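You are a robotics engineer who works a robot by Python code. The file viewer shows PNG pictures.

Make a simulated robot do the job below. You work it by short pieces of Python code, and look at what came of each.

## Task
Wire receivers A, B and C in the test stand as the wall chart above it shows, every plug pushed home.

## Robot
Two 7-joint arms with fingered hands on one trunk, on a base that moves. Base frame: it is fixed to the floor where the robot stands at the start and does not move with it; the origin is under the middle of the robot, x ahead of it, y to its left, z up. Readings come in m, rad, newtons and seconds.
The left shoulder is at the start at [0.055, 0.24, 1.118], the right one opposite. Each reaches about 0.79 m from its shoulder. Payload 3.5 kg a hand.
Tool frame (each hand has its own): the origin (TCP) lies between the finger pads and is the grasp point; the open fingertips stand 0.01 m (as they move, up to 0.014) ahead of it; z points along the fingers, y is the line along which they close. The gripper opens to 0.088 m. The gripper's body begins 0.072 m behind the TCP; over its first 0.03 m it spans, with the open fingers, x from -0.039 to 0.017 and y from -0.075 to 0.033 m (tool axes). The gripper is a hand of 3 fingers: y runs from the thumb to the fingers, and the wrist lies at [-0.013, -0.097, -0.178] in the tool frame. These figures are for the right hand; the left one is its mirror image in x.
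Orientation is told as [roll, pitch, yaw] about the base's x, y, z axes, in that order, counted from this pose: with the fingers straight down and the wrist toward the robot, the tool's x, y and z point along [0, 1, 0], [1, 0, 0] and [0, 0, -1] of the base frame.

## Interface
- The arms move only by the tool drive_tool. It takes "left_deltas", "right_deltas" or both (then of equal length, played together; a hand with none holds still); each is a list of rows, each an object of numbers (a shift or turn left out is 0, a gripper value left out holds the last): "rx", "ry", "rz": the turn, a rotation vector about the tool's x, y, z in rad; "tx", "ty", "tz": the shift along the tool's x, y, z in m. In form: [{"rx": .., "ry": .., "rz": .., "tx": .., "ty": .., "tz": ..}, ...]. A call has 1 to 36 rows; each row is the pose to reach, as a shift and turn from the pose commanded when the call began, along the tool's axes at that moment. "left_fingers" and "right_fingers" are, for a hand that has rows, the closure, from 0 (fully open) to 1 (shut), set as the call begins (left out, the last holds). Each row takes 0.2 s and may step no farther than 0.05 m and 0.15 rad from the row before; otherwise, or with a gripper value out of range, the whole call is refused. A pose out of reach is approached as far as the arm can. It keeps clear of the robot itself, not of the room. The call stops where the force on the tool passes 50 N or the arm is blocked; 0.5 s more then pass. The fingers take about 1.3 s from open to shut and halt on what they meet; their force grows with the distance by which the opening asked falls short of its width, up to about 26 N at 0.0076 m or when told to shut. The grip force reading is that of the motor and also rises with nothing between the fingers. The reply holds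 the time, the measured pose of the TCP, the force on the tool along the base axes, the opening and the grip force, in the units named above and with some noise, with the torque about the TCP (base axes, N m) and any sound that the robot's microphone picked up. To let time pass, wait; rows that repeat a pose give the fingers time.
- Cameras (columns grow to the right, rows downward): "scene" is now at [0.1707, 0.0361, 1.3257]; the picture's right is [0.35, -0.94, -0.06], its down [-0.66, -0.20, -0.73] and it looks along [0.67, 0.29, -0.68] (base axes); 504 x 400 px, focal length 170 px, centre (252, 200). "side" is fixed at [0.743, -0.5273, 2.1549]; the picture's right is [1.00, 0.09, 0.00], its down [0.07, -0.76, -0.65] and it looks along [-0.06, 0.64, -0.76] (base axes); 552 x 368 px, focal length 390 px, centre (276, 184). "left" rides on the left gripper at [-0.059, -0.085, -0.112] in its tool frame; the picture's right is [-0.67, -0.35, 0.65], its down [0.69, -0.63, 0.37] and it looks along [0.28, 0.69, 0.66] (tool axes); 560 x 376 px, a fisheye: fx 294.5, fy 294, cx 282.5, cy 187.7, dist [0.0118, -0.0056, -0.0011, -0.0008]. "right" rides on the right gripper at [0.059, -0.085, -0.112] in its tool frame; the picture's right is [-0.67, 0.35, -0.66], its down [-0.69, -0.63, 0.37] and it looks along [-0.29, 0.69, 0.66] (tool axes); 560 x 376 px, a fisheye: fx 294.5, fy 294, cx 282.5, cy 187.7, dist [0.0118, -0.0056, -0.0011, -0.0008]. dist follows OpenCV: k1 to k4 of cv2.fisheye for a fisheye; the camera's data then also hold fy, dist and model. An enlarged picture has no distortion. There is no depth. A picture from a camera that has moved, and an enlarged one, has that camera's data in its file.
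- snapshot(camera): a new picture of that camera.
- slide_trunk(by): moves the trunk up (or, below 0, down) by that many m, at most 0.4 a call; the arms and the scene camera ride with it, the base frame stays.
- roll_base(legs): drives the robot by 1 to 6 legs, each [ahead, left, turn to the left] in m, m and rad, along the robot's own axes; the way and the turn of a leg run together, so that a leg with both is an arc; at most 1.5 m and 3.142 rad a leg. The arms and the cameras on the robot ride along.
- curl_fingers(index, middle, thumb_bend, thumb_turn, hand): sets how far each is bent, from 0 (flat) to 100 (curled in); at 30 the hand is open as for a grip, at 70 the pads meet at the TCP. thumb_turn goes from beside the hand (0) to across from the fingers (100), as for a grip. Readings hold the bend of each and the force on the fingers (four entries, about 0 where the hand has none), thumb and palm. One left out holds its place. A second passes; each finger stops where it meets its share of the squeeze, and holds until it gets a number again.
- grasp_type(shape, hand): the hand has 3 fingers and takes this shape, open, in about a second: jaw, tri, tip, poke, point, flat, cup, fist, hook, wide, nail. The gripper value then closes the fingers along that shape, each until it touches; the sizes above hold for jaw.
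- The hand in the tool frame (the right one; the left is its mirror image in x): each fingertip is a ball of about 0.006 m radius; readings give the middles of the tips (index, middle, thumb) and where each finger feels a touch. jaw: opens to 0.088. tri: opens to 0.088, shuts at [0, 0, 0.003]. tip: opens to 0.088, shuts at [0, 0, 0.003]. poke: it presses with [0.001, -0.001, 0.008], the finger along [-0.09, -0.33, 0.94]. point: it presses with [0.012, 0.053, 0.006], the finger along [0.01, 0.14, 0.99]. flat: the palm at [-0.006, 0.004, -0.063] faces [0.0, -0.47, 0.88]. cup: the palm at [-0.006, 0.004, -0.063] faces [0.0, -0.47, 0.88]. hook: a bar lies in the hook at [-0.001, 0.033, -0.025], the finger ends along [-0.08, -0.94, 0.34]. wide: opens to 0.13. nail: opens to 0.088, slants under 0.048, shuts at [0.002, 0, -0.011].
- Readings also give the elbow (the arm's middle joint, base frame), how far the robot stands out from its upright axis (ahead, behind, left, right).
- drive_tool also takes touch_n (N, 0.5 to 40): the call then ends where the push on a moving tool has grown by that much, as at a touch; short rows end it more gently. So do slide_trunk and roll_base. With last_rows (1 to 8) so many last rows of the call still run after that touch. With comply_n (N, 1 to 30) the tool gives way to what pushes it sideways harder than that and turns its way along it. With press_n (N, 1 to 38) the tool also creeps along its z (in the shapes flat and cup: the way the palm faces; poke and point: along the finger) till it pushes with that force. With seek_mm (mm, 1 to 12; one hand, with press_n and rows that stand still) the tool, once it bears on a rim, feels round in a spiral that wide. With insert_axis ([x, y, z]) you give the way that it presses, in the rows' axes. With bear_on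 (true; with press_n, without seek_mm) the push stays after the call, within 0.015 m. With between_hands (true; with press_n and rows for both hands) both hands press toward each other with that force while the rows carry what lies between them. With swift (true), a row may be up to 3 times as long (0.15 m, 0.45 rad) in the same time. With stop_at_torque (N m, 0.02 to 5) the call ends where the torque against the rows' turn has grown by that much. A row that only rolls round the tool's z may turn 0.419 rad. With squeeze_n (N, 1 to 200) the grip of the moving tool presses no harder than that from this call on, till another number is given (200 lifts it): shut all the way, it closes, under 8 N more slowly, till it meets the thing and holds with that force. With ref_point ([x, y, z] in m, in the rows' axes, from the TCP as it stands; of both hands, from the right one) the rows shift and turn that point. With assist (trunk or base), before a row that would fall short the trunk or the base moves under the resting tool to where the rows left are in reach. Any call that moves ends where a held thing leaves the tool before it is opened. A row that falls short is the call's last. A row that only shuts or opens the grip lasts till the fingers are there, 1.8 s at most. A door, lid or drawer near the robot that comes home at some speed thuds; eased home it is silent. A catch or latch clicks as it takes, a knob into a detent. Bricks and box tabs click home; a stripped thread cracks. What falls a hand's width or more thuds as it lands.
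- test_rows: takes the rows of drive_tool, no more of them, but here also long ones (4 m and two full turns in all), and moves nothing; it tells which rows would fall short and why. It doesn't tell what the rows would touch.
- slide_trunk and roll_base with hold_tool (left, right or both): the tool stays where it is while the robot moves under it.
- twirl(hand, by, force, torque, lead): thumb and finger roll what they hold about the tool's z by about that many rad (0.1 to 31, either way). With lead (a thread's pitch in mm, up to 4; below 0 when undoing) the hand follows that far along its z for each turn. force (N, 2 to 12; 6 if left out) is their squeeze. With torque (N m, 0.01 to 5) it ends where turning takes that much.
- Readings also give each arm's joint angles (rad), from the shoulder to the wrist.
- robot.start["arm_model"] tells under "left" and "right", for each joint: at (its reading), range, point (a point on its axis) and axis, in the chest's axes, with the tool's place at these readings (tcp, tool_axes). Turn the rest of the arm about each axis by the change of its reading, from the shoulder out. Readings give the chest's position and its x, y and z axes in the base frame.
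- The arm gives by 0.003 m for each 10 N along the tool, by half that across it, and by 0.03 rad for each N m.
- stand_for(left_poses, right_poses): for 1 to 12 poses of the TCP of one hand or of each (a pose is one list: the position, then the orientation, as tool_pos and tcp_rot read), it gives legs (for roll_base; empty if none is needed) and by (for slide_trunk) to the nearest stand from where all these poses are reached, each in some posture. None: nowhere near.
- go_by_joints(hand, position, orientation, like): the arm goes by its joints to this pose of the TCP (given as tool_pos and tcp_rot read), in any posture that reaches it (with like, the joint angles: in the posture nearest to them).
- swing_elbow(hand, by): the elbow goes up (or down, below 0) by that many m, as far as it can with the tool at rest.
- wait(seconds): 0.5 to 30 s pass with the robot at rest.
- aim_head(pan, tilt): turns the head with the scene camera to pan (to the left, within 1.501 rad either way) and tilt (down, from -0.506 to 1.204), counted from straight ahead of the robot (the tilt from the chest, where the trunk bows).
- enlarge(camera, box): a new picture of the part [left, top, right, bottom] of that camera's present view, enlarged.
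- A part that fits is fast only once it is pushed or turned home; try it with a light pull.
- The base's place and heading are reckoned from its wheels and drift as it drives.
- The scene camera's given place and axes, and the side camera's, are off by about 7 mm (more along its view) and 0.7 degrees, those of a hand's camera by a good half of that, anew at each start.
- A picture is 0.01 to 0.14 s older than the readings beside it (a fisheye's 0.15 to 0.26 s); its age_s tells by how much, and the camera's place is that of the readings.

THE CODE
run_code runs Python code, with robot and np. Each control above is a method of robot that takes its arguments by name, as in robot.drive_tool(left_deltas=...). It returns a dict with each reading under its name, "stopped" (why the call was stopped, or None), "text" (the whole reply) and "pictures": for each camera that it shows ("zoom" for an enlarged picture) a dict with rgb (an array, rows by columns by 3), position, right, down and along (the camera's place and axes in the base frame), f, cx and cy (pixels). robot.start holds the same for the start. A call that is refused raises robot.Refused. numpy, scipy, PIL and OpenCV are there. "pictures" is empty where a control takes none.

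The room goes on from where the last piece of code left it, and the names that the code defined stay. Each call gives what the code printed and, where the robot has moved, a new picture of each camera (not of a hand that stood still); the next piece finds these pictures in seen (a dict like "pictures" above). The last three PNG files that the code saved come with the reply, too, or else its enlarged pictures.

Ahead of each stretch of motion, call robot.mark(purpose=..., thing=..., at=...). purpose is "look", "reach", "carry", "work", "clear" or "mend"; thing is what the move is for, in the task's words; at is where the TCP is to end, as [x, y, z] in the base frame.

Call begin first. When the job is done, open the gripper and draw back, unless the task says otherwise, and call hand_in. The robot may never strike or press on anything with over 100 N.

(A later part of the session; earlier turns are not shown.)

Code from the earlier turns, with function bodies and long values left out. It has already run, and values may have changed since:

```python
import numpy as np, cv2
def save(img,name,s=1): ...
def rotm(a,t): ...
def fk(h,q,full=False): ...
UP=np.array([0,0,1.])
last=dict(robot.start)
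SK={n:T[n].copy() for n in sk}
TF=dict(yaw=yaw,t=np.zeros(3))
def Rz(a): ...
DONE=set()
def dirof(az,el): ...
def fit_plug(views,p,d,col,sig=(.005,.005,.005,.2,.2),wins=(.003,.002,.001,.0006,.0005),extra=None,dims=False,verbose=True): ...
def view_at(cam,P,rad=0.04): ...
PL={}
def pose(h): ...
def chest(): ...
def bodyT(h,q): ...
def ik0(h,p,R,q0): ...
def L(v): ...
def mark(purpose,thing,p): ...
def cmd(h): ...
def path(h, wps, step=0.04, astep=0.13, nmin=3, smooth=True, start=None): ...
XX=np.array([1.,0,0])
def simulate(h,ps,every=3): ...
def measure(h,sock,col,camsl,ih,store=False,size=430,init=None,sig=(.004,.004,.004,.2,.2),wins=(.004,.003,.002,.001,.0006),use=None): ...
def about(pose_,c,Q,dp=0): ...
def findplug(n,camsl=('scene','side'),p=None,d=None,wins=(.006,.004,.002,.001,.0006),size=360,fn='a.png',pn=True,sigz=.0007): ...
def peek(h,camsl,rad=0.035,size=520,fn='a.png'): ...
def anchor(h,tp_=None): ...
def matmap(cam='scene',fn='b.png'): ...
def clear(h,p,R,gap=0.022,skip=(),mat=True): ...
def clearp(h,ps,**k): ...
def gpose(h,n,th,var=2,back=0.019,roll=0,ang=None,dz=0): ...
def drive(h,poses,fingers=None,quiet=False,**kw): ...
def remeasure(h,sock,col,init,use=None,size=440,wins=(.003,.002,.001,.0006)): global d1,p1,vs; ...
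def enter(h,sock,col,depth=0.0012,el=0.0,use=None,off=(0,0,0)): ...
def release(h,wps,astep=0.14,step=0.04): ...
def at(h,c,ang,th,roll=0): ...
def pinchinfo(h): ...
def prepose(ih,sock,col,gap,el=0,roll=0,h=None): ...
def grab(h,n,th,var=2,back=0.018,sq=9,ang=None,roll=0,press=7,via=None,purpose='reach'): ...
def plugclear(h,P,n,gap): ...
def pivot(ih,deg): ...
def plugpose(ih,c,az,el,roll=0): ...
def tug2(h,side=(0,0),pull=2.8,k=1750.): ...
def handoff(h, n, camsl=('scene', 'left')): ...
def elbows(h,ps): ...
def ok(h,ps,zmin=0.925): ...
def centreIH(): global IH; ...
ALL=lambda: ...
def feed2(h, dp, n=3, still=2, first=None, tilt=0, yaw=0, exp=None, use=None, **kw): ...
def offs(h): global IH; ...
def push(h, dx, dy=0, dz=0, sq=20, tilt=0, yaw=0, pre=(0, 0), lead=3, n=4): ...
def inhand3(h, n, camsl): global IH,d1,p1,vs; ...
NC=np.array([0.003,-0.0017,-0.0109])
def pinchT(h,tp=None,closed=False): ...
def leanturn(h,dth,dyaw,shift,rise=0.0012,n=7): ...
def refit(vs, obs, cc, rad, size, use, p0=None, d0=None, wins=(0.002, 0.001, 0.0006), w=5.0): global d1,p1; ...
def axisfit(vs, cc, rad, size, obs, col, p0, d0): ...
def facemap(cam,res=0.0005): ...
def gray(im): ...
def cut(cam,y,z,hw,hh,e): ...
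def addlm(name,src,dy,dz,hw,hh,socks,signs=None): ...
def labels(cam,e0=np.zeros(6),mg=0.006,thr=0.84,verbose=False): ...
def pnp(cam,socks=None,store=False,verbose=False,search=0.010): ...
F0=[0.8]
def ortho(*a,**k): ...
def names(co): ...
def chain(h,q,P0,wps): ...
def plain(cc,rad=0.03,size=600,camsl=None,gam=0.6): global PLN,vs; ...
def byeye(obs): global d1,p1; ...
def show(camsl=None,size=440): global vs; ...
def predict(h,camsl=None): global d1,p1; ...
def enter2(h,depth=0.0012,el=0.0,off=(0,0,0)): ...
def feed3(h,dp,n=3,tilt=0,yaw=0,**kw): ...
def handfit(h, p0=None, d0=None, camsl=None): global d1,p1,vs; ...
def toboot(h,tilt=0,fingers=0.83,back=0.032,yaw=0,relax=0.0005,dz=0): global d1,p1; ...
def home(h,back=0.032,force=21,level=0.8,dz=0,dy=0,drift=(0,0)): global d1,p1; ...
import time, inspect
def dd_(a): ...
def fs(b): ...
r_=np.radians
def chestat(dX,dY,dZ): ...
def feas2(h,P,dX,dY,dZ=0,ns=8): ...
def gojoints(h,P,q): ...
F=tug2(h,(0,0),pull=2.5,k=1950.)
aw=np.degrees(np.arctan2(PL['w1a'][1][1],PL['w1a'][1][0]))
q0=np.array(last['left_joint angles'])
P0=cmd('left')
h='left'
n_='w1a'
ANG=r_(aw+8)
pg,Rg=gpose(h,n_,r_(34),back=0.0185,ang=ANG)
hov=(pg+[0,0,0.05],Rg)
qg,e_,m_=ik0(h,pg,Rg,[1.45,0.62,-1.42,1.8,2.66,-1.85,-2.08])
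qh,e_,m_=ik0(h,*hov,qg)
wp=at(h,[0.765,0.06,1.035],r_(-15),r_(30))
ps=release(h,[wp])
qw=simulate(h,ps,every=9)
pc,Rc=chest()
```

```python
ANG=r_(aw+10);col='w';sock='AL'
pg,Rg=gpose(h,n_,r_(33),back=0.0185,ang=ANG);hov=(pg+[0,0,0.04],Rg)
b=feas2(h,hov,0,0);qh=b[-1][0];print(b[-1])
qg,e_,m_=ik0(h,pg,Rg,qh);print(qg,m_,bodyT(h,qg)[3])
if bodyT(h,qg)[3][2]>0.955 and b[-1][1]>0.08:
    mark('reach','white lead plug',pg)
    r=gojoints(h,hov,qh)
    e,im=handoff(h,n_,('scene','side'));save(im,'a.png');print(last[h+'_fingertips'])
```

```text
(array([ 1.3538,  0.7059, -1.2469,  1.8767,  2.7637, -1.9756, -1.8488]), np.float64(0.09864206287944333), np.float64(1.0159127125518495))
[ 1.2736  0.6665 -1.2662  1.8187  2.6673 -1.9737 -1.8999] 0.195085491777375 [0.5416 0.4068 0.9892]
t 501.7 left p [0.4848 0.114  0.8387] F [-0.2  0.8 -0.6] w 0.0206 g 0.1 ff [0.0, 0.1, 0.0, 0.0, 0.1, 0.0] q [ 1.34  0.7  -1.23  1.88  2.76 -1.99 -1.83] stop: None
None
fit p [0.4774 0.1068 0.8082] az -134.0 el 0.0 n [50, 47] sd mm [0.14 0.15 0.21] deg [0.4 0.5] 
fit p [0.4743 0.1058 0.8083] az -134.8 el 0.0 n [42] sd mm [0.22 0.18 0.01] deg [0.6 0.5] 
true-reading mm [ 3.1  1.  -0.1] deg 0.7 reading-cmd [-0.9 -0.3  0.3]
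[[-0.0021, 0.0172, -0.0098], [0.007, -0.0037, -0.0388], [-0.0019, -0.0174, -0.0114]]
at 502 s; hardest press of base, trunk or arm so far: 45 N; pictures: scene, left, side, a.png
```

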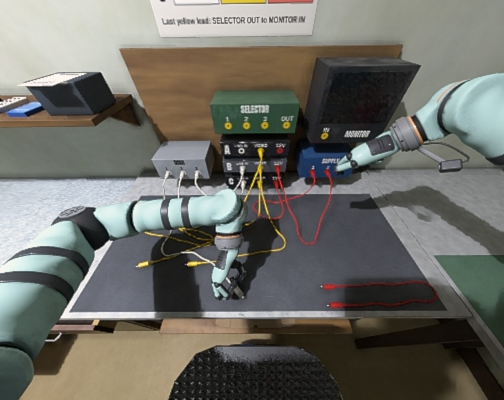

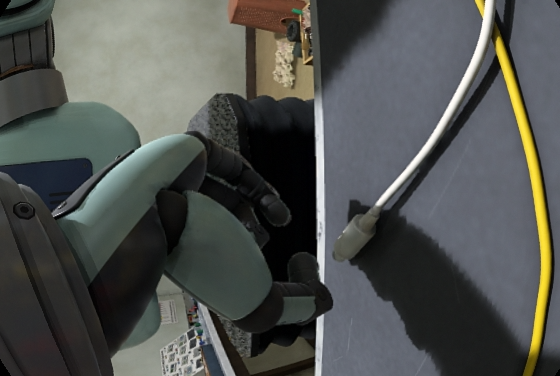

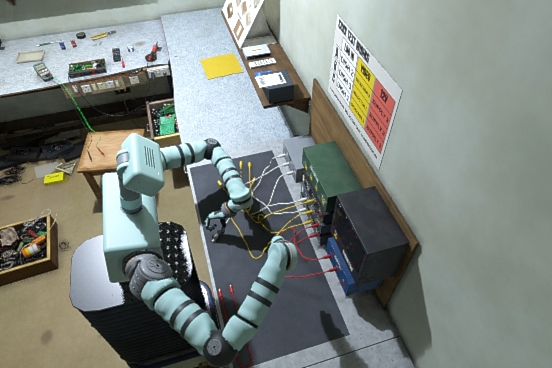

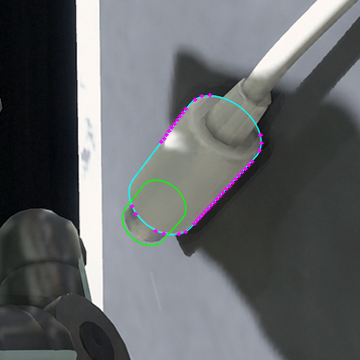

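```python
peek(h,('scene','side'),rad=0.04,size=600)
pt,Rt=pose(h);v=view_at(h,PL[n_][0]-0.013*PL[n_][1],0.045)
a,b_,ed=fit_plug([v],*PL[n_],'w',sig=(.004,.004,.004,.3,1e-2),wins=(.004,.003,.002,.001,.0006));print(PL[n_][0]-a)
```

```text
fit p [0.4752 0.1061 0.809 ] az -135.1 el -0.0 n [41] sd mm [0.77 0.37 0.64] deg [0.6 0.5] 
[ 0.0023  0.0007 -0.0009]
at 502 s; hardest press of base, trunk or arm so far: 45 N; pictures: a.png
```

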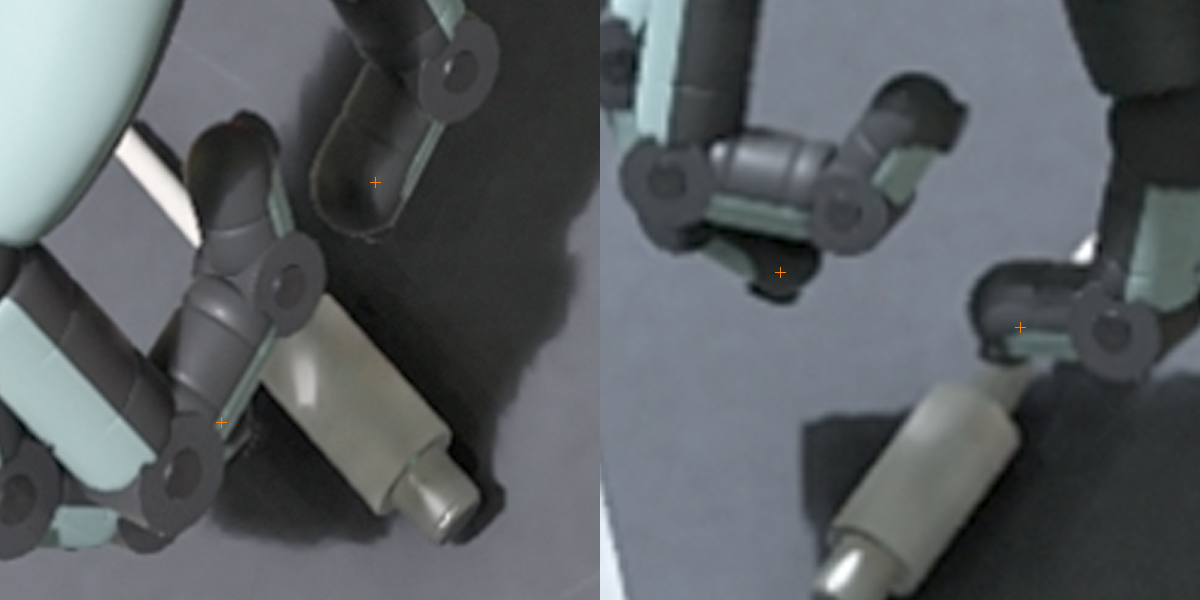

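```python
pt,Rt=pose(h);anchor(h,(pt+[0.002,0.0012,0],Rt))
sep=grab(h,n_,r_(33),back=0.0185,ang=ANG,sq=6,press=3)
pp,dd=PL[n_];c=pp-0.0185*dd;dn=dirof(ANG,0);PL[n_]=(c+0.0185*dn,dn)
inhand3(h,n_,('scene','side'));pinchinfo(h)
```

```text
elbow lowest [0.539 0.407 0.986] row 4 end [0.54 0.41 0.99] ikerr 0.000
  >> hardest press of base, trunk or arm so far: 45 N | stops so far: 1
t 504.2 left p [0.4834 0.1141 0.7984] F [-0.2 -0.7  2. ] w 0.0211 g 0.0 ff [0.9, 0.0, 0.1, 0.0, 1.1, 0.0] q [ 1.28  0.66 -1.27  1.82  2.67 -1.97 -1.9 ] stop: stopped in row 5 (left hand): the force on the tool changed by as much as was asked; the commanded pose now lies on the row's line, as far along as the tool got
t 506.3 left p [0.4832 0.1138 0.7982] F [-0.4 -0.4  1.7] w 0.0109 g 2.8 ff [4.3, 0.0, 0.0, 0.0, 2.8, 0.1] q [ 1.28  0.66 -1.27  1.82  2.67 -1.97 -1.89] stop: None
  >> hardest press of base, trunk or arm so far: 45 N | stops so far: 1
[[-0.0031  0.0094 -0.0106]
 [-0.0024 -0.0133 -0.0121]] [[-0.0026, 0.006, -0.0075], None, [-0.0022, -0.0074, -0.0119]]
tip separation 22.8
fit p [0.4773 0.1083 0.8081] az -130.0 el -3.2 n [35, 45] sd mm [0.18 0.19 0.47] deg [0.7 2.3] 
fit p [0.4779 0.1078 0.8078] az -130.3 el -3.1 n [17] sd mm [1.11 1.25 0.65] deg [1.3 1.2] 
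IH (array([ 0.0119,  0.001 , -0.0037]), array([0.8026, 0.1032, 0.5875]))
pinch 16.6 mm behind shoulder; axis-pinch [ 1.3  1.2 -2.1] theta 36.0 yaw 5.9
at 506 s; hardest press of base, trunk or arm so far: 45 N; pictures: scene, left, side, a.png
```

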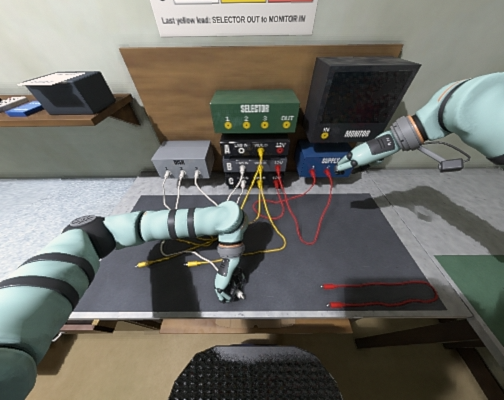

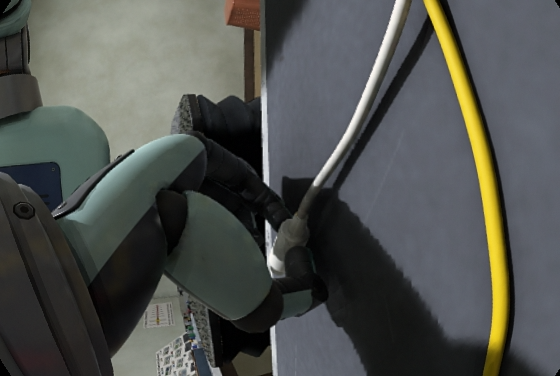

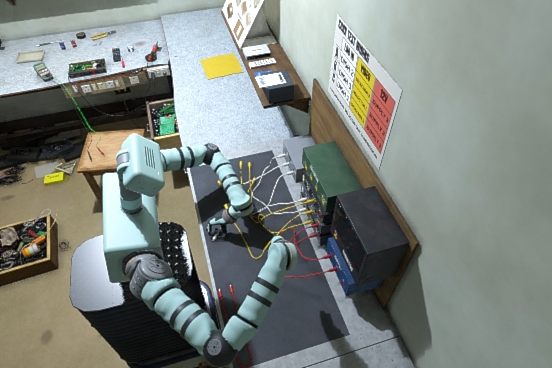

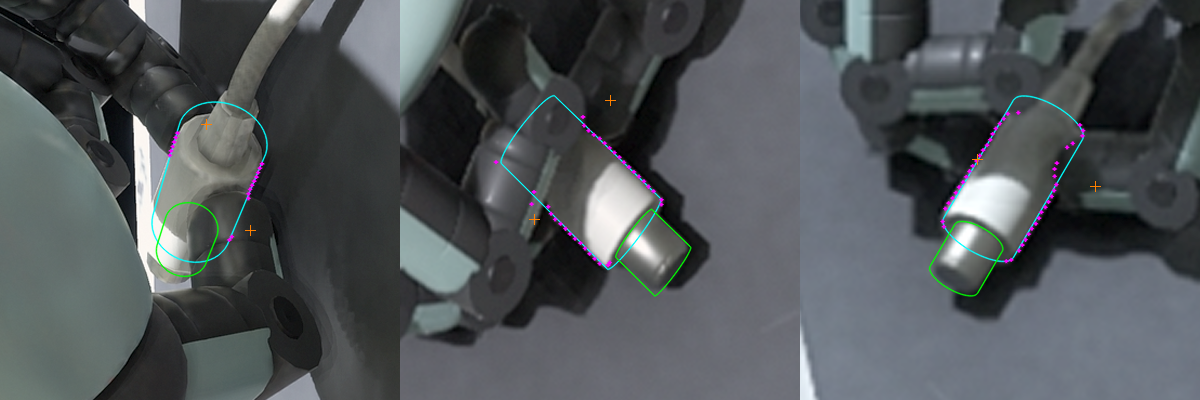

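```python
c=np.array(last[h+'_fingertips'])[[0,2]].mean(0);d=np.array([np.cos(r_(33)),0.05,np.sin(r_(33))]);d/=np.linalg.norm(d)
IH=(c+0.0182*d+np.array([0.0006,0.0003,-0.0012]),d);IHe=pivot(IH,3)
pre=prepose(IHe,sock,col,0.012,el=3,roll=0)
p,R=cmd(h)
lift=[(p+[0,0,0.003],R),(p+[0,0,0.008],R),(p+[0.001,0,0.014],R)]
wps=[plugpose(IHe,[0.505,0.095,0.865],-110,2),plugpose(IHe,[0.58,0.085,0.935],-75,3),plugpose(IHe,[0.69,0.10,0.99],-30,3),plugpose(IHe,[0.785,0.1136,0.997],-3,3),pre]
ps=path(h,wps,start=lift[-1],step=0.03,astep=0.11)
allp=lift+ps;print(len(allp));simulate(h,allp,every=4);clearp(h,ps,gap=0.012);assert ok(h,allp)
mark('carry','white lead plug to receiver A LNB IN',pre[0])
r=drive(h,lift,squeeze_n=11);t=np.array(last[h+'_fingertips']);sep=np.linalg.norm(t[0]-t[2]);print(sep,last.get(h+'_touch'))
if sep>0.0195 and min(last[h+'_finger forces'][0],last[h+'_finger forces'][4])>3:
    r=drive(h,ps+[ps[-1]],squeeze_n=14);print(last[h+'_fingertips'],last.get(h+'_touch'))
    p1,d1,vs=measure(h,sock,col,ALL(),IHe,use=(h,'scene','side'))
```

```text
27
    [0.483 0.114 0.801] [ 1.28  0.67 -1.27  1.82  2.67 -1.97 -1.9 ] 0.0 [0.54 0.41 0.99]
    [0.495 0.109 0.832] [ 1.31  0.72 -1.22  1.86  2.7  -1.89 -1.82] 0.0 [0.54 0.42 1.01]
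    [0.537 0.1   0.885] [ 1.33  0.85 -1.09  1.91  2.65 -1.64 -1.63] 0.0 [0.54 0.45 1.03]
    [0.587 0.095 0.93 ] [ 1.36  0.95 -1.01  1.94  2.52 -1.37 -1.42] 0.0 [0.53 0.47 1.06]
    [0.644 0.1   0.96 ] [ 1.43  1.03 -1.01  1.94  2.3  -1.12 -1.12] 0.0 [0.52 0.49 1.08]
    [0.71  0.106 0.982] [ 1.56  1.05 -1.11  1.88  1.98 -0.95 -0.7 ] 0.0 [0.53 0.48 1.11]
    [0.802 0.113 0.984] [ 1.65  0.92 -1.2   1.61  1.75 -0.92 -0.4 ] 0.0 [0.55 0.44 1.12]
    [0.842 0.112 0.981] [ 1.66  0.83 -1.19  1.41  1.8  -0.93 -0.52] 0.0 [0.56 0.42 1.12]
min margin 0.16
clearance 11.6 mm idxPIP-AV row 23/24
elbow lowest [0.541 0.407 0.991] row 0 end [0.56 0.42 1.12] ikerr 0.000
t 507.9 left p [0.4856 0.114  0.8102] F [0.2 0.7 0.9] w 0.0095 g 4.6 ff [4.5, 0.0, 0.0, 0.1, 4.4, 0.0] q [ 1.3   0.67 -1.26  1.83  2.7  -1.97 -1.88] stop: None
  >> hardest press of base, trunk or arm so far: 45 N | stops so far: 1
0.023296780893505436 [[-0.0005, 0.0054, -0.0091], None, [-0.0026, -0.0084, -0.0124]]
t 513.4 left p [0.8431 0.113  0.9816] F [0.1 0.8 0. ] w 0.0091 g 6.2 ff [7.2, 0.0, 0.0, 0.0, 7.3, 0.0] q [ 1.66  0.83 -1.17  1.41  1.79 -0.96 -0.51] stop: None
  >> hardest press of base, trunk or arm so far: 45 N | stops so far: 1
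[[-0.0024, 0.0088, -0.0106], [0.0066, -0.0015, -0.0494], [-0.0024, -0.0122, -0.0124]] [[-0.0035, 0.0064, -0.0108], None, [-0.002, -0.0084, -0.0126]]
fit p [0.8532 0.1148 0.993 ] az -3.4 el 8.0 n [39, 46, 24] sd mm [0.22 0.14 0.16] deg [0.5 0.6] 
tip-socket mm [-9.9  0.7  3. ] shoulder [-18.8   1.2   1.8] in hand [ 0.0148 -0.0013 -0.004 ] [0.9012 0.1071 0.42  ]
at 513 s; hardest press of base, trunk or arm so far: 45 N; pictures: scene, left, side, a.png
```

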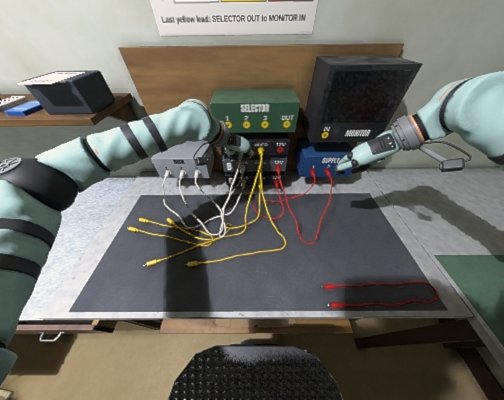

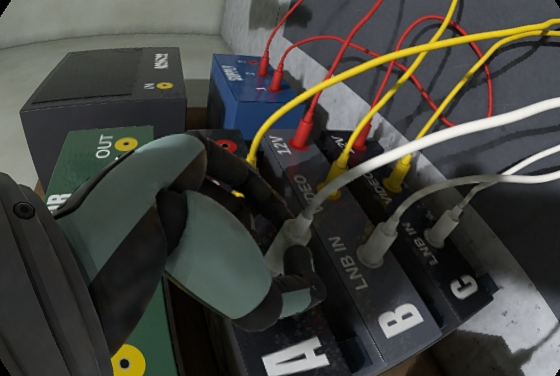

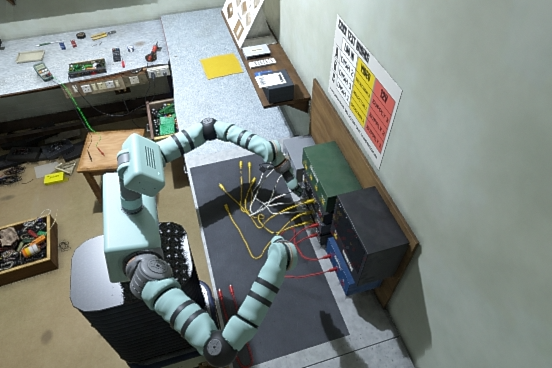

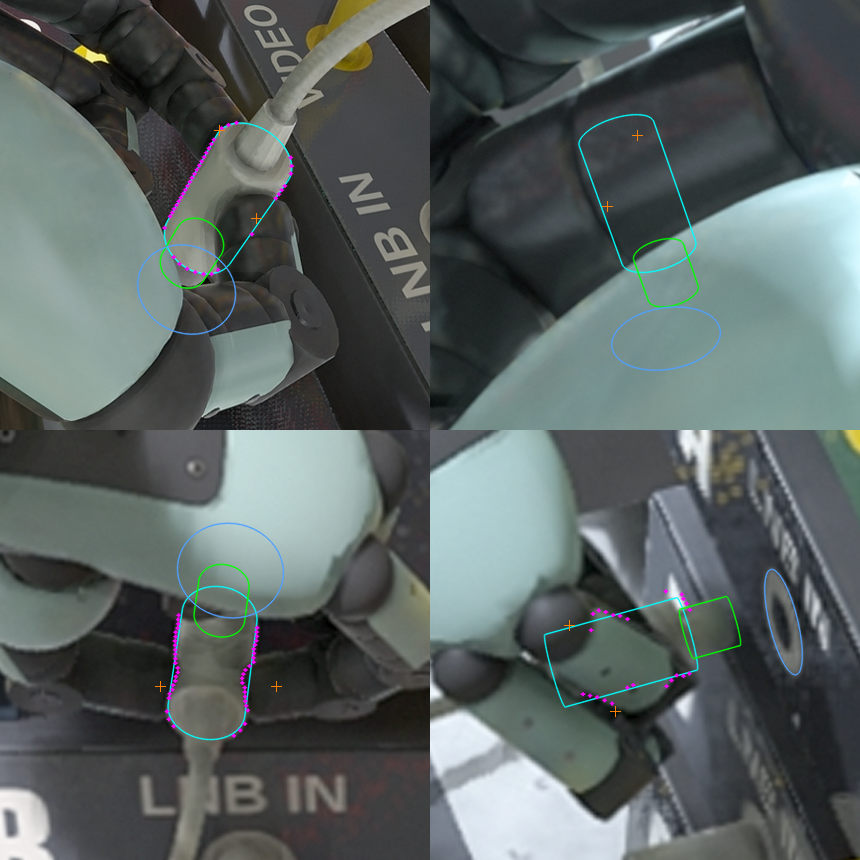

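```python
offs(h)
enter(h,sock,col,depth=0.0015,el=2.0,use=(h,'scene'))
```

```text
pinch 19.5 mm behind shoulder; axis-pinch [ 0.2  0.6 -0.5] theta 25.0 yaw 6.0
axis-pinch (table) [-0.1 -0.6  0.5] pinch-socket [-37.9   3.   -1.5]
clearance 5.6 mm midPIP-rec row 0/1
t 515.3 left p [0.8537 0.1111 0.9803] F [-0.5  0.3 -0.7] w 0.009 g 6.0 ff [5.7, 0.0, 0.1, 0.1, 5.4, 0.0] q [ 1.69  0.77 -1.18  1.28  1.89 -1.04 -0.47] stop: None
  >> hardest press of base, trunk or arm so far: 45 N | stops so far: 1
[[-0.0024, 0.0088, -0.0106], [0.0066, -0.0015, -0.0494], [-0.0017, -0.013, -0.011]] [[-0.0032, 0.0057, -0.0097], None, [-0.0015, -0.0088, -0.0109]]
fit p [0.863  0.1137 0.9909] az -0.6 el 2.6 n [37, 54] sd mm [0.21 0.13 0.18] deg [0.4 0.6] 
tip-socket mm [ 0. -0.  0.] shoulder [-9.   0.1 -0.4] in hand [ 0.0133 -0.0016 -0.0051] [0.9023 0.1221 0.4134]
at 515 s; hardest press of base, trunk or arm so far: 45 N; pictures: scene, left, side, a.png
```

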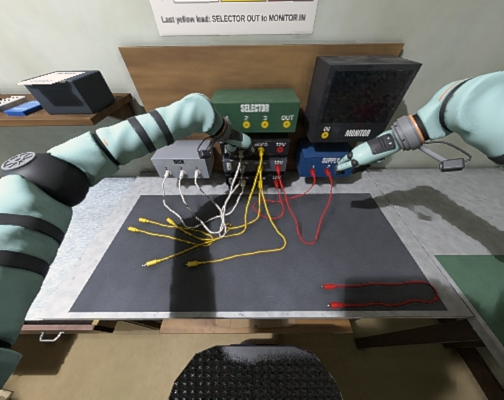

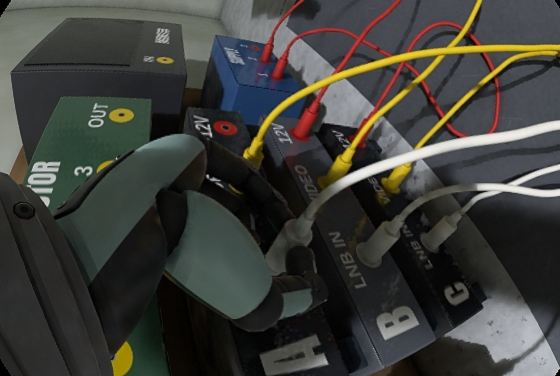

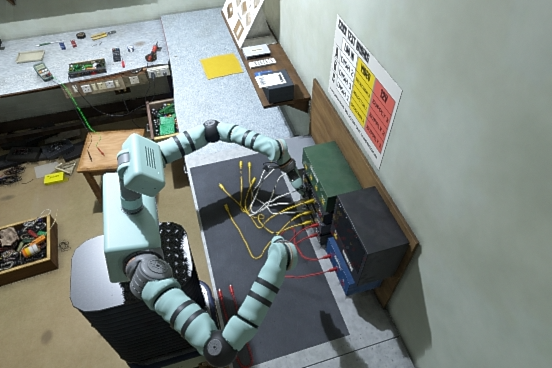

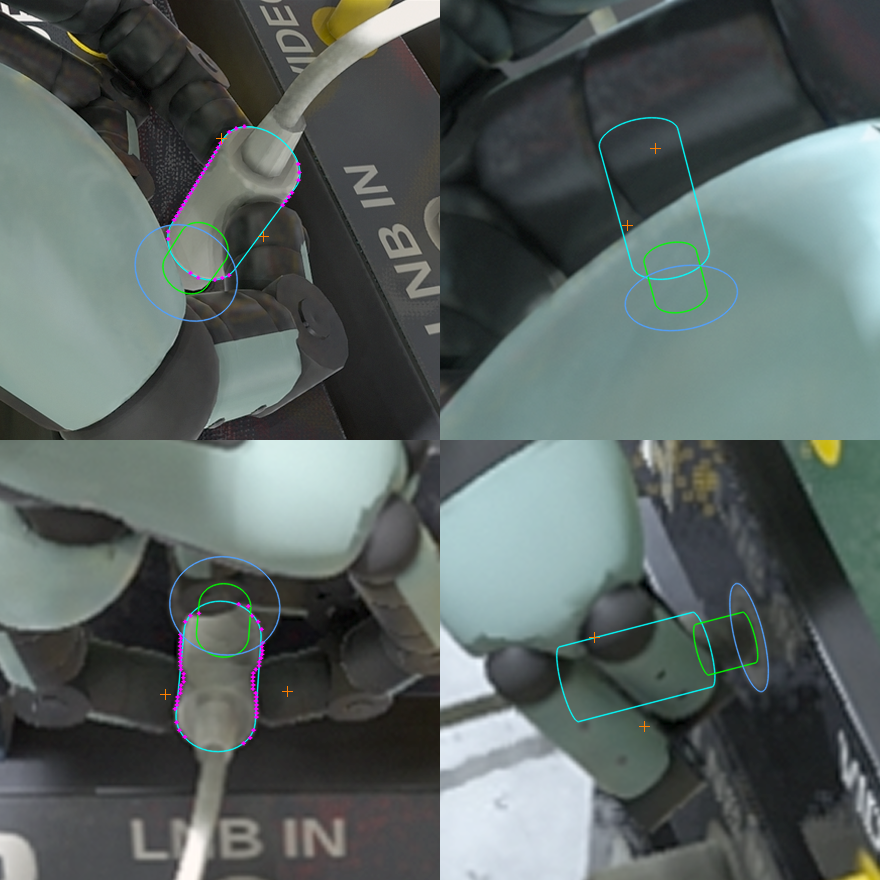

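```python
F0[0]=0
r=feed2(h,[0.007,0,0.0010],n=4,tilt=1,use=(h,'scene'))
```

```text
clear (np.float64(0.005454065100055645), 'midPIP', 'rec')
t 516.6 left p [0.8576 0.1087 0.9819] F [-7.8 -2.3 -1.7] w 0.0092 g 14.0 ff [13.1, 0.0, 0.1, 0.0, 11.8, 0.1] q [ 1.69  0.75 -1.17  1.25  1.88 -1.04 -0.49] stop: None
  >> hardest press of base, trunk or arm so far: 45 N | stops so far: 1
[[-0.0024, 0.0088, -0.0106], [0.0066, -0.0015, -0.0494], [-0.0033, -0.0118, -0.0116]] [[-0.0012, 0.0058, -0.0094], None, [-0.0036, -0.0083, -0.0114]]
fit p [0.8664 0.1127 0.9915] az 5.7 el -0.2 n [38, 60] sd mm [0.24 0.13 0.16] deg [0.5 0.6] 
tip-socket mm [3.3 0.  0.2] shoulder [-5.6 -0.9  0.2] in hand [ 0.0126 -0.0031 -0.0041] [0.8791 0.0101 0.4765]
at 517 s; hardest press of base, trunk or arm so far: 45 N; pictures: scene, left, side, a.png
```

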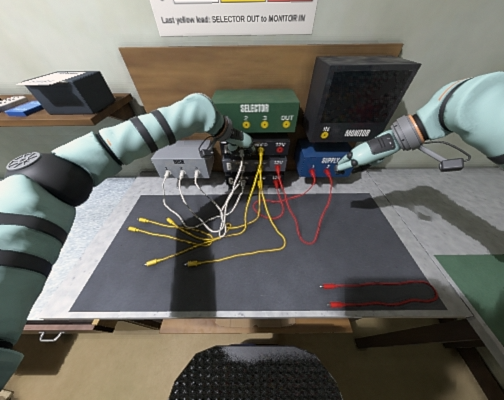

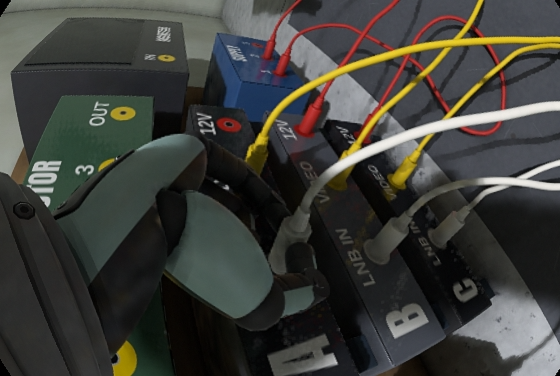

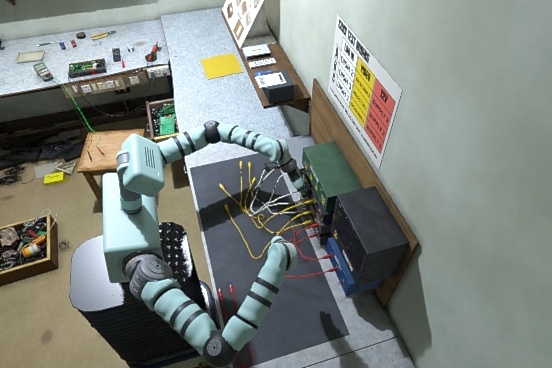

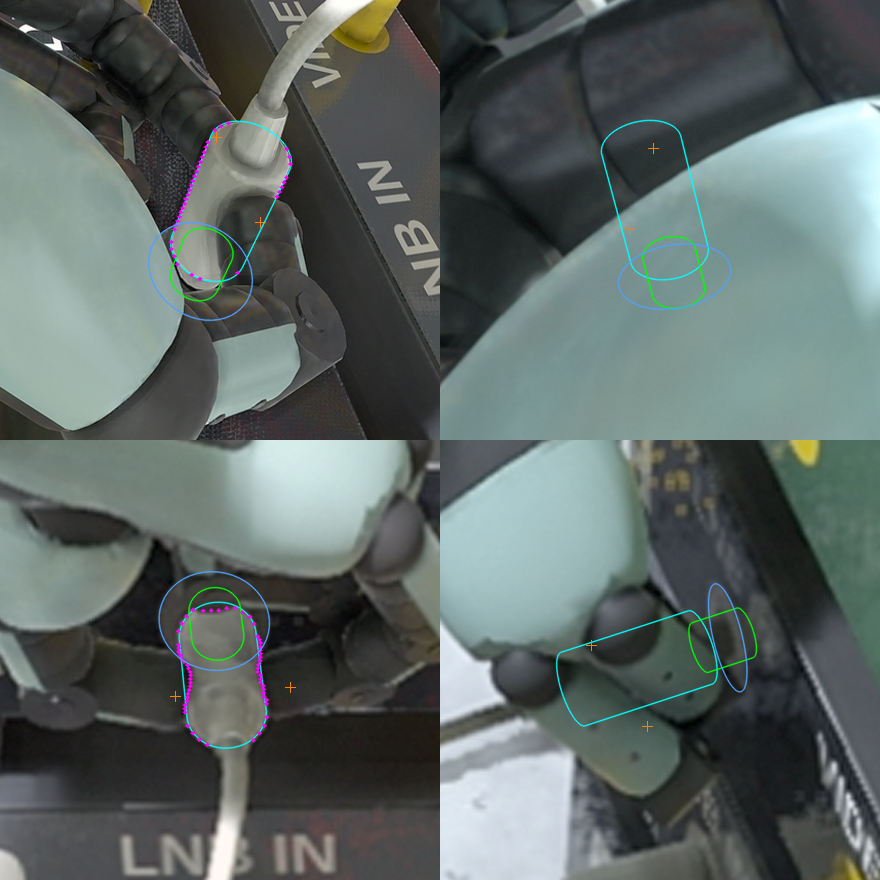

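```python
r=feed2(h,[0.002,0.0012,0.0],n=2,first=(0.0018,-0.0003),use=(h,'scene'))
```

```text
clear (np.float64(0.0034540651000555325), 'midPIP', 'rec')
t 517.8 left p [0.8587 0.1095 0.9816] F [-9.8 -3.8 -1.1] w 0.0088 g 14.2 ff [15.6, 0.1, 0.0, 0.0, 11.4, 0.0] q [ 1.69  0.75 -1.17  1.24  1.89 -1.04 -0.51] stop: None
  >> hardest press of base, trunk or arm so far: 45 N | stops so far: 1
[[-0.0029, 0.0091, -0.0095], [0.0066, -0.0015, -0.0494], [-0.0033, -0.0118, -0.0116]] [[-0.0006, 0.0056, -0.0082], None, [-0.003, -0.0075, -0.0119]]
fit p [0.8673 0.1134 0.9915] az 2.2 el -0.3 n [41, 60] sd mm [0.23 0.12 0.15] deg [0.4 0.5] 
tip-socket mm [4.3 0.2 0.2] shoulder [-4.7 -0.2  0.2] in hand [ 0.0126 -0.0031 -0.0044] [0.8759 0.0708 0.4773]
at 518 s; hardest press of base, trunk or arm so far: 45 N; pictures: scene, side, a.png
```

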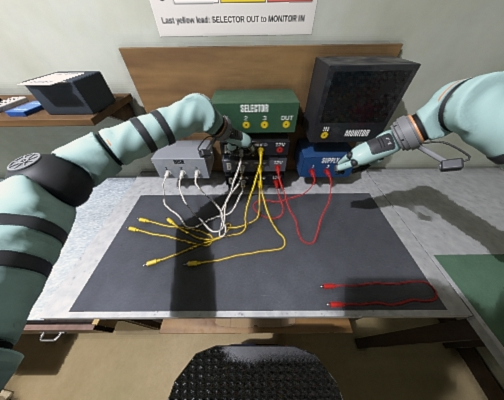

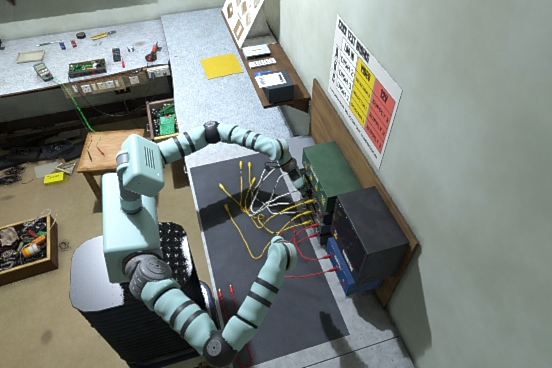

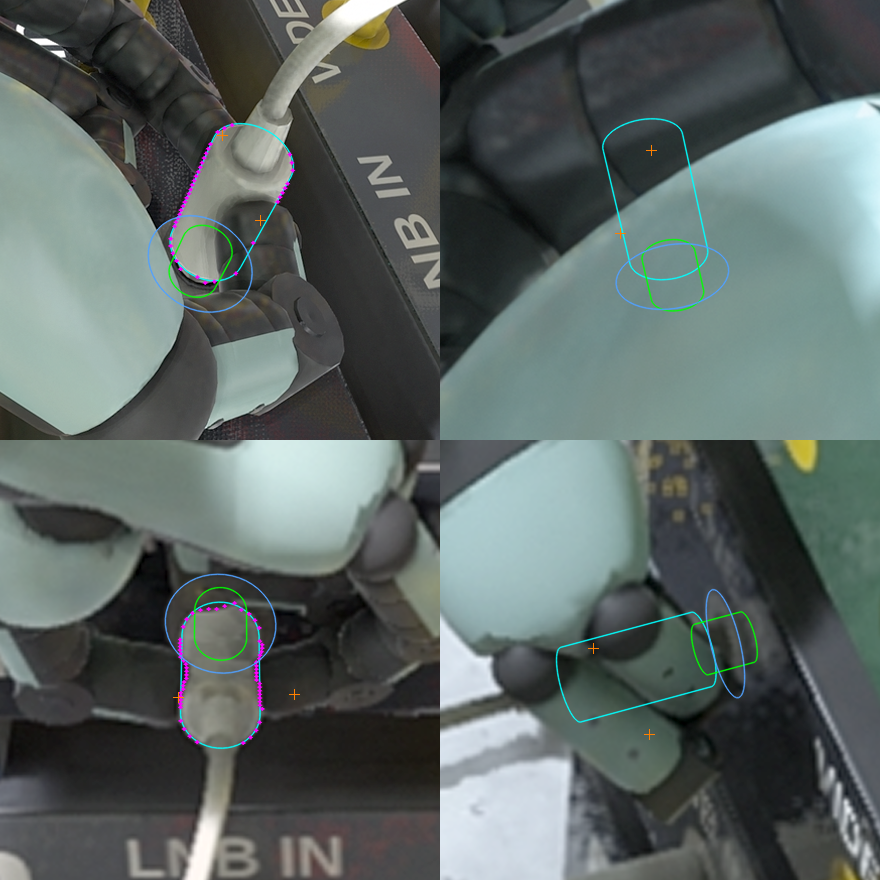

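```python
print('deflection',np.round((pose(h)[0]-cmd(h)[0])*1000,1))
def toboot(h,tilt=0,fingers=0.83,back=0.032,yaw=0,relax=0.0005,dz=0,dy=0):
    global p1,d1
    F=Rz(TF['yaw']).T@np.array(last[h+'_contact_force'])+[0,0,0.3];p1=p1-XX*relax
    c=pinchT(h,closed=True)-F/np.array([2100,2500,2500]);d=d1+0.25*(XX-d1);d/=np.linalg.norm(d);dp=(p1-back*d)-c+[0,dy,dz];print('move',np.round(dp*1000,1))
    p,R=cmd(h);cc=p+R@(NC*[1 if h=='right' else -1,1,1]);u=np.array([F[0]/2100*0.8,dy*0.8,0])
    f=lambda s: about((p,R),cc,rotm(UP,np.radians(yaw)*s)@rotm(np.array([0,1.,0]),-np.radians(tilt)*s),u+(dp-u)*s)
    ps=[f(s) for s in(0,0.15,0.5,0.85,1,1,1)];clearp(h,ps,gap=0.017,skip=(sock,))
    r=drive(h,ps,fingers=fingers,squeeze_n=8);d1=d
toboot(h,tilt=2,fingers=0.805,dy=-0.0025,back=0.0315)
remeasure(h,sock,col,(p1,d1),(h,'scene','side'))
```

```text
deflection [-2.3 -4.   1.1]
move [-19.3  -5.5   1.2]
clearance 6.3 mm idxPIP-AV row 4/7
t 519.3 left p [0.8437 0.1076 0.9832] F [ 0.3 -0.5 -0.3] w 0.0168 g 0.0 ff [0.0, 0.0, 0.1, 0.1, 0.0, 0.0] q [ 1.7   0.81 -1.21  1.38  1.81 -0.97 -0.41] stop: None
  >> hardest press of base, trunk or arm so far: 45 N | stops so far: 1
fit p [0.8671 0.1135 0.991 ] az 0.8 el 1.4 n [20, 44, 27] sd mm [0.14 0.16 0.22] deg [0.6 0.8] 
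tip-socket mm [ 4.1  0.1 -0.1] shoulder [-4.9 -0.1 -0.3] in hand [ 0.0246 -0.0033  0.0052] [0.8741 0.0966 0.476 ]
at 519 s; hardest press of base, trunk or arm so far: 45 N; pictures: scene, left, side, a.png
```

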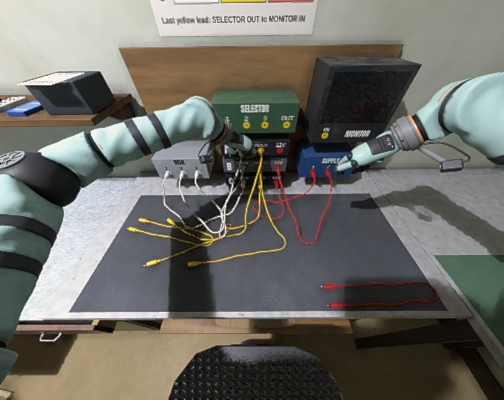

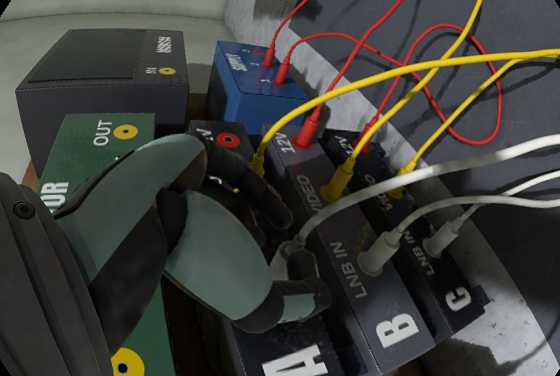

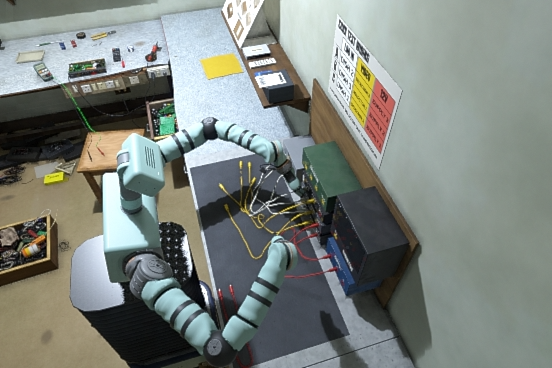

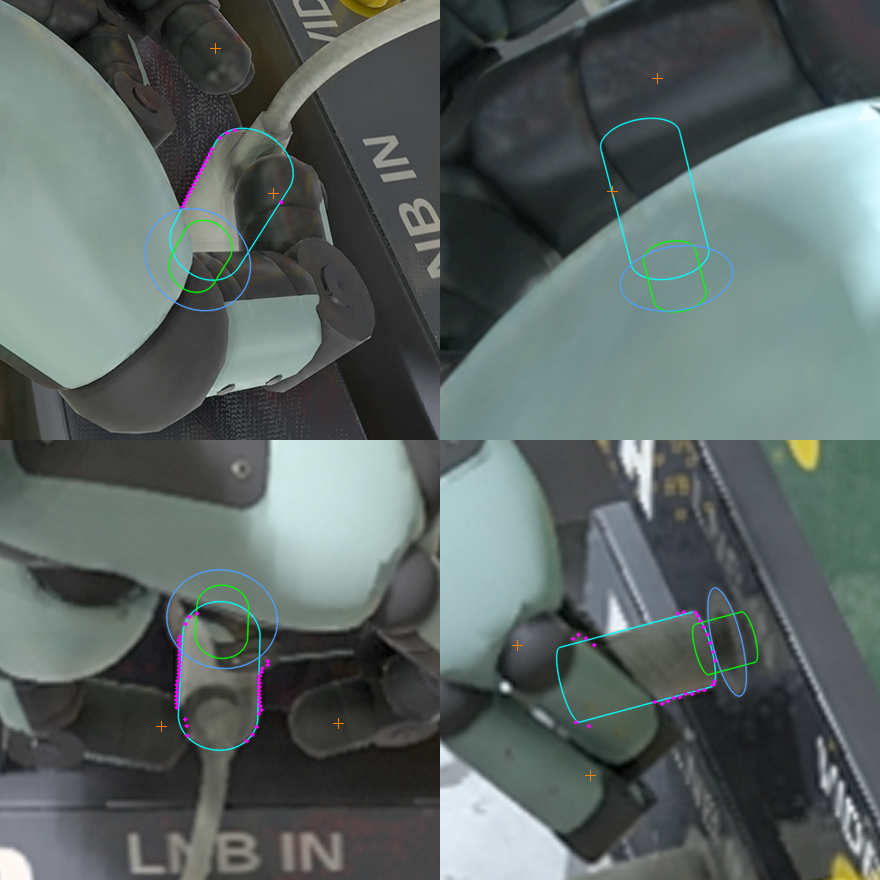

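```python
src=inspect.getsource(home).replace('>1.5)','>0.8)').replace('0.0195','0.020');exec(src)
r=home(h,force=17,dz=-0.0003,drift=(0.002,0))
```

```text
centre [ 0.8  2.4 -0.8] push 15.0 level [0.  0.3 0.6]
t 520.6 left p [0.8443 0.1106 0.983 ] F [ 0.   0.  -0.4] w 0.0062 g 7.0 ff [4.6, 0.0, 0.0, 0.0, 3.7, 0.1] q [ 1.7   0.81 -1.21  1.39  1.8  -0.97 -0.41] stop: None
  >> hardest press of base, trunk or arm so far: 45 N | stops so far: 1
[[-0.0023  0.0057 -0.0112]
 [-0.0017 -0.0107 -0.0119]] [[-0.0001, 0.0009, -0.006], None, [-0.0011, -0.0063, -0.0079]]
clearance 7.7 mm midPIP-rec row 5/7
t 522.1 left p [0.8501 0.1095 0.9846] F [-24.7  -4.4  -3.4] w 0.0048 g 8.0 ff [28.9, 0.0, 0.1, 0.0, 12.9, 0.1] q [ 1.69  0.78 -1.2   1.32  1.84 -0.98 -0.48] stop: None
  >> heard: snap | hardest press of base, trunk or arm so far: 45 N | stops so far: 1
[[-0.0033, 0.0047, -0.0125], [0.007, -0.0025, -0.049], [-0.0024, -0.0128, -0.0117]] [[-0.0001, 0.0019, -0.0075], None, [-0.0003, -0.0071, -0.0066]]
tip-socket mm [8.7 0.  0. ] az 0.0 el 0.0
at 522 s; hardest press of base, trunk or arm so far: 45 N; pictures: scene, left, side, a.png
```

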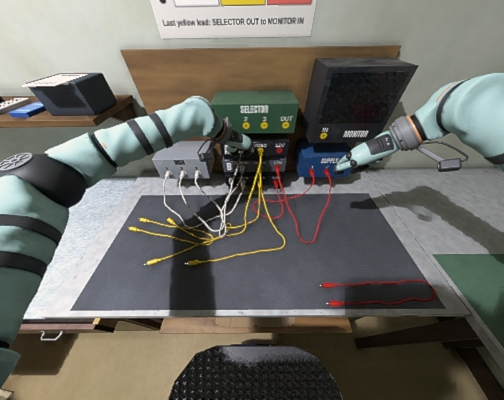

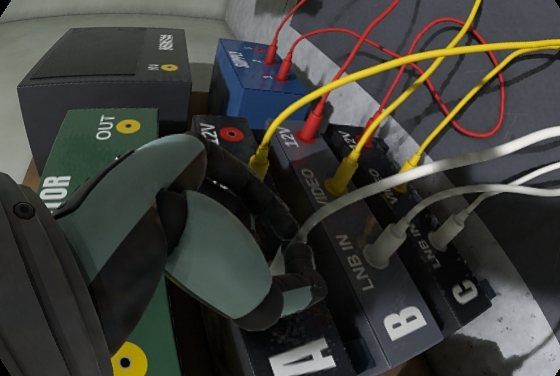

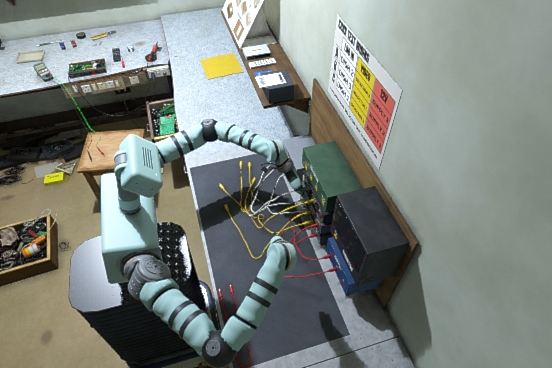

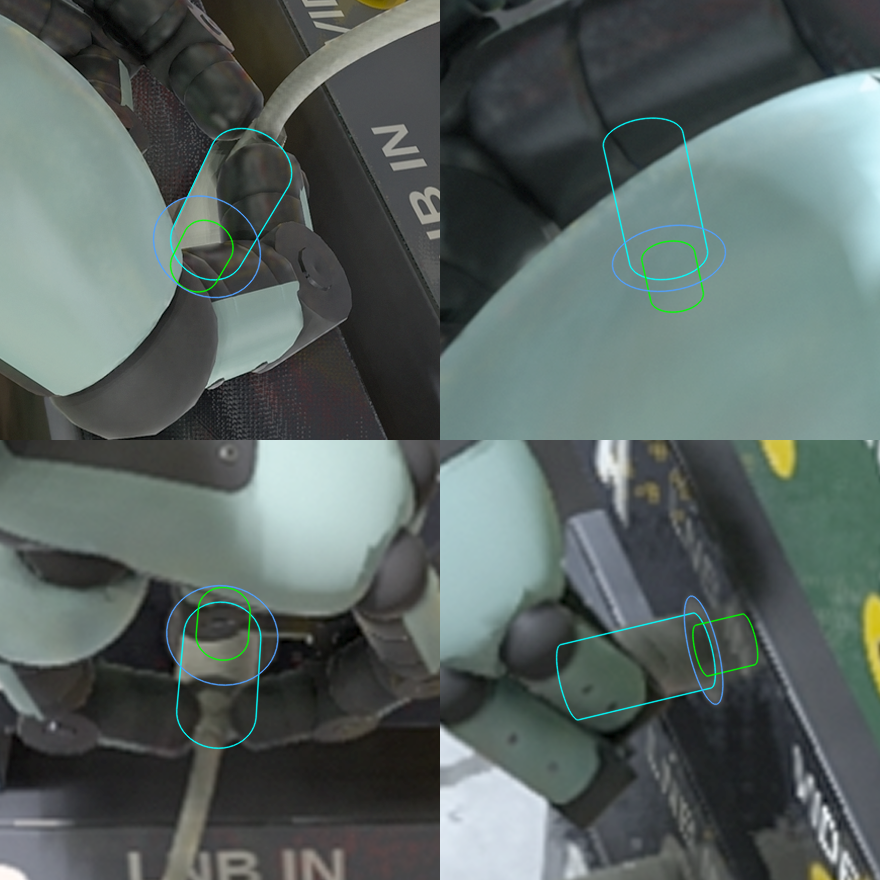

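```python
F=tug2(h,(-0.0022,-0.0008),pull=2.5,k=2020.);print(F);print(last[h+'_fingertips'])
show()
im=matmap()
```

```text
t 523.2 left p [0.8464 0.1096 0.981 ] F [ 3.1 -0.4  1.6] w 0.0029 g 8.5 ff [6.1, 0.0, 0.0, 0.1, 5.4, 0.0] q [ 1.69  0.81 -1.2   1.38  1.8  -0.97 -0.42] stop: None
  >> hardest press of base, trunk or arm so far: 45 N | stops so far: 1
[ 3.1084 -0.3841  1.6   ]
[[-0.0025, 0.0056, -0.0092], [0.007, -0.0025, -0.049], [-0.0006, -0.0108, -0.0117]]
tip-socket mm [8.7 0.  0. ] az 0.0 el 0.0
at 523 s; hardest press of base, trunk or arm so far: 45 N; pictures: scene, left, side, a.png, b.png
```

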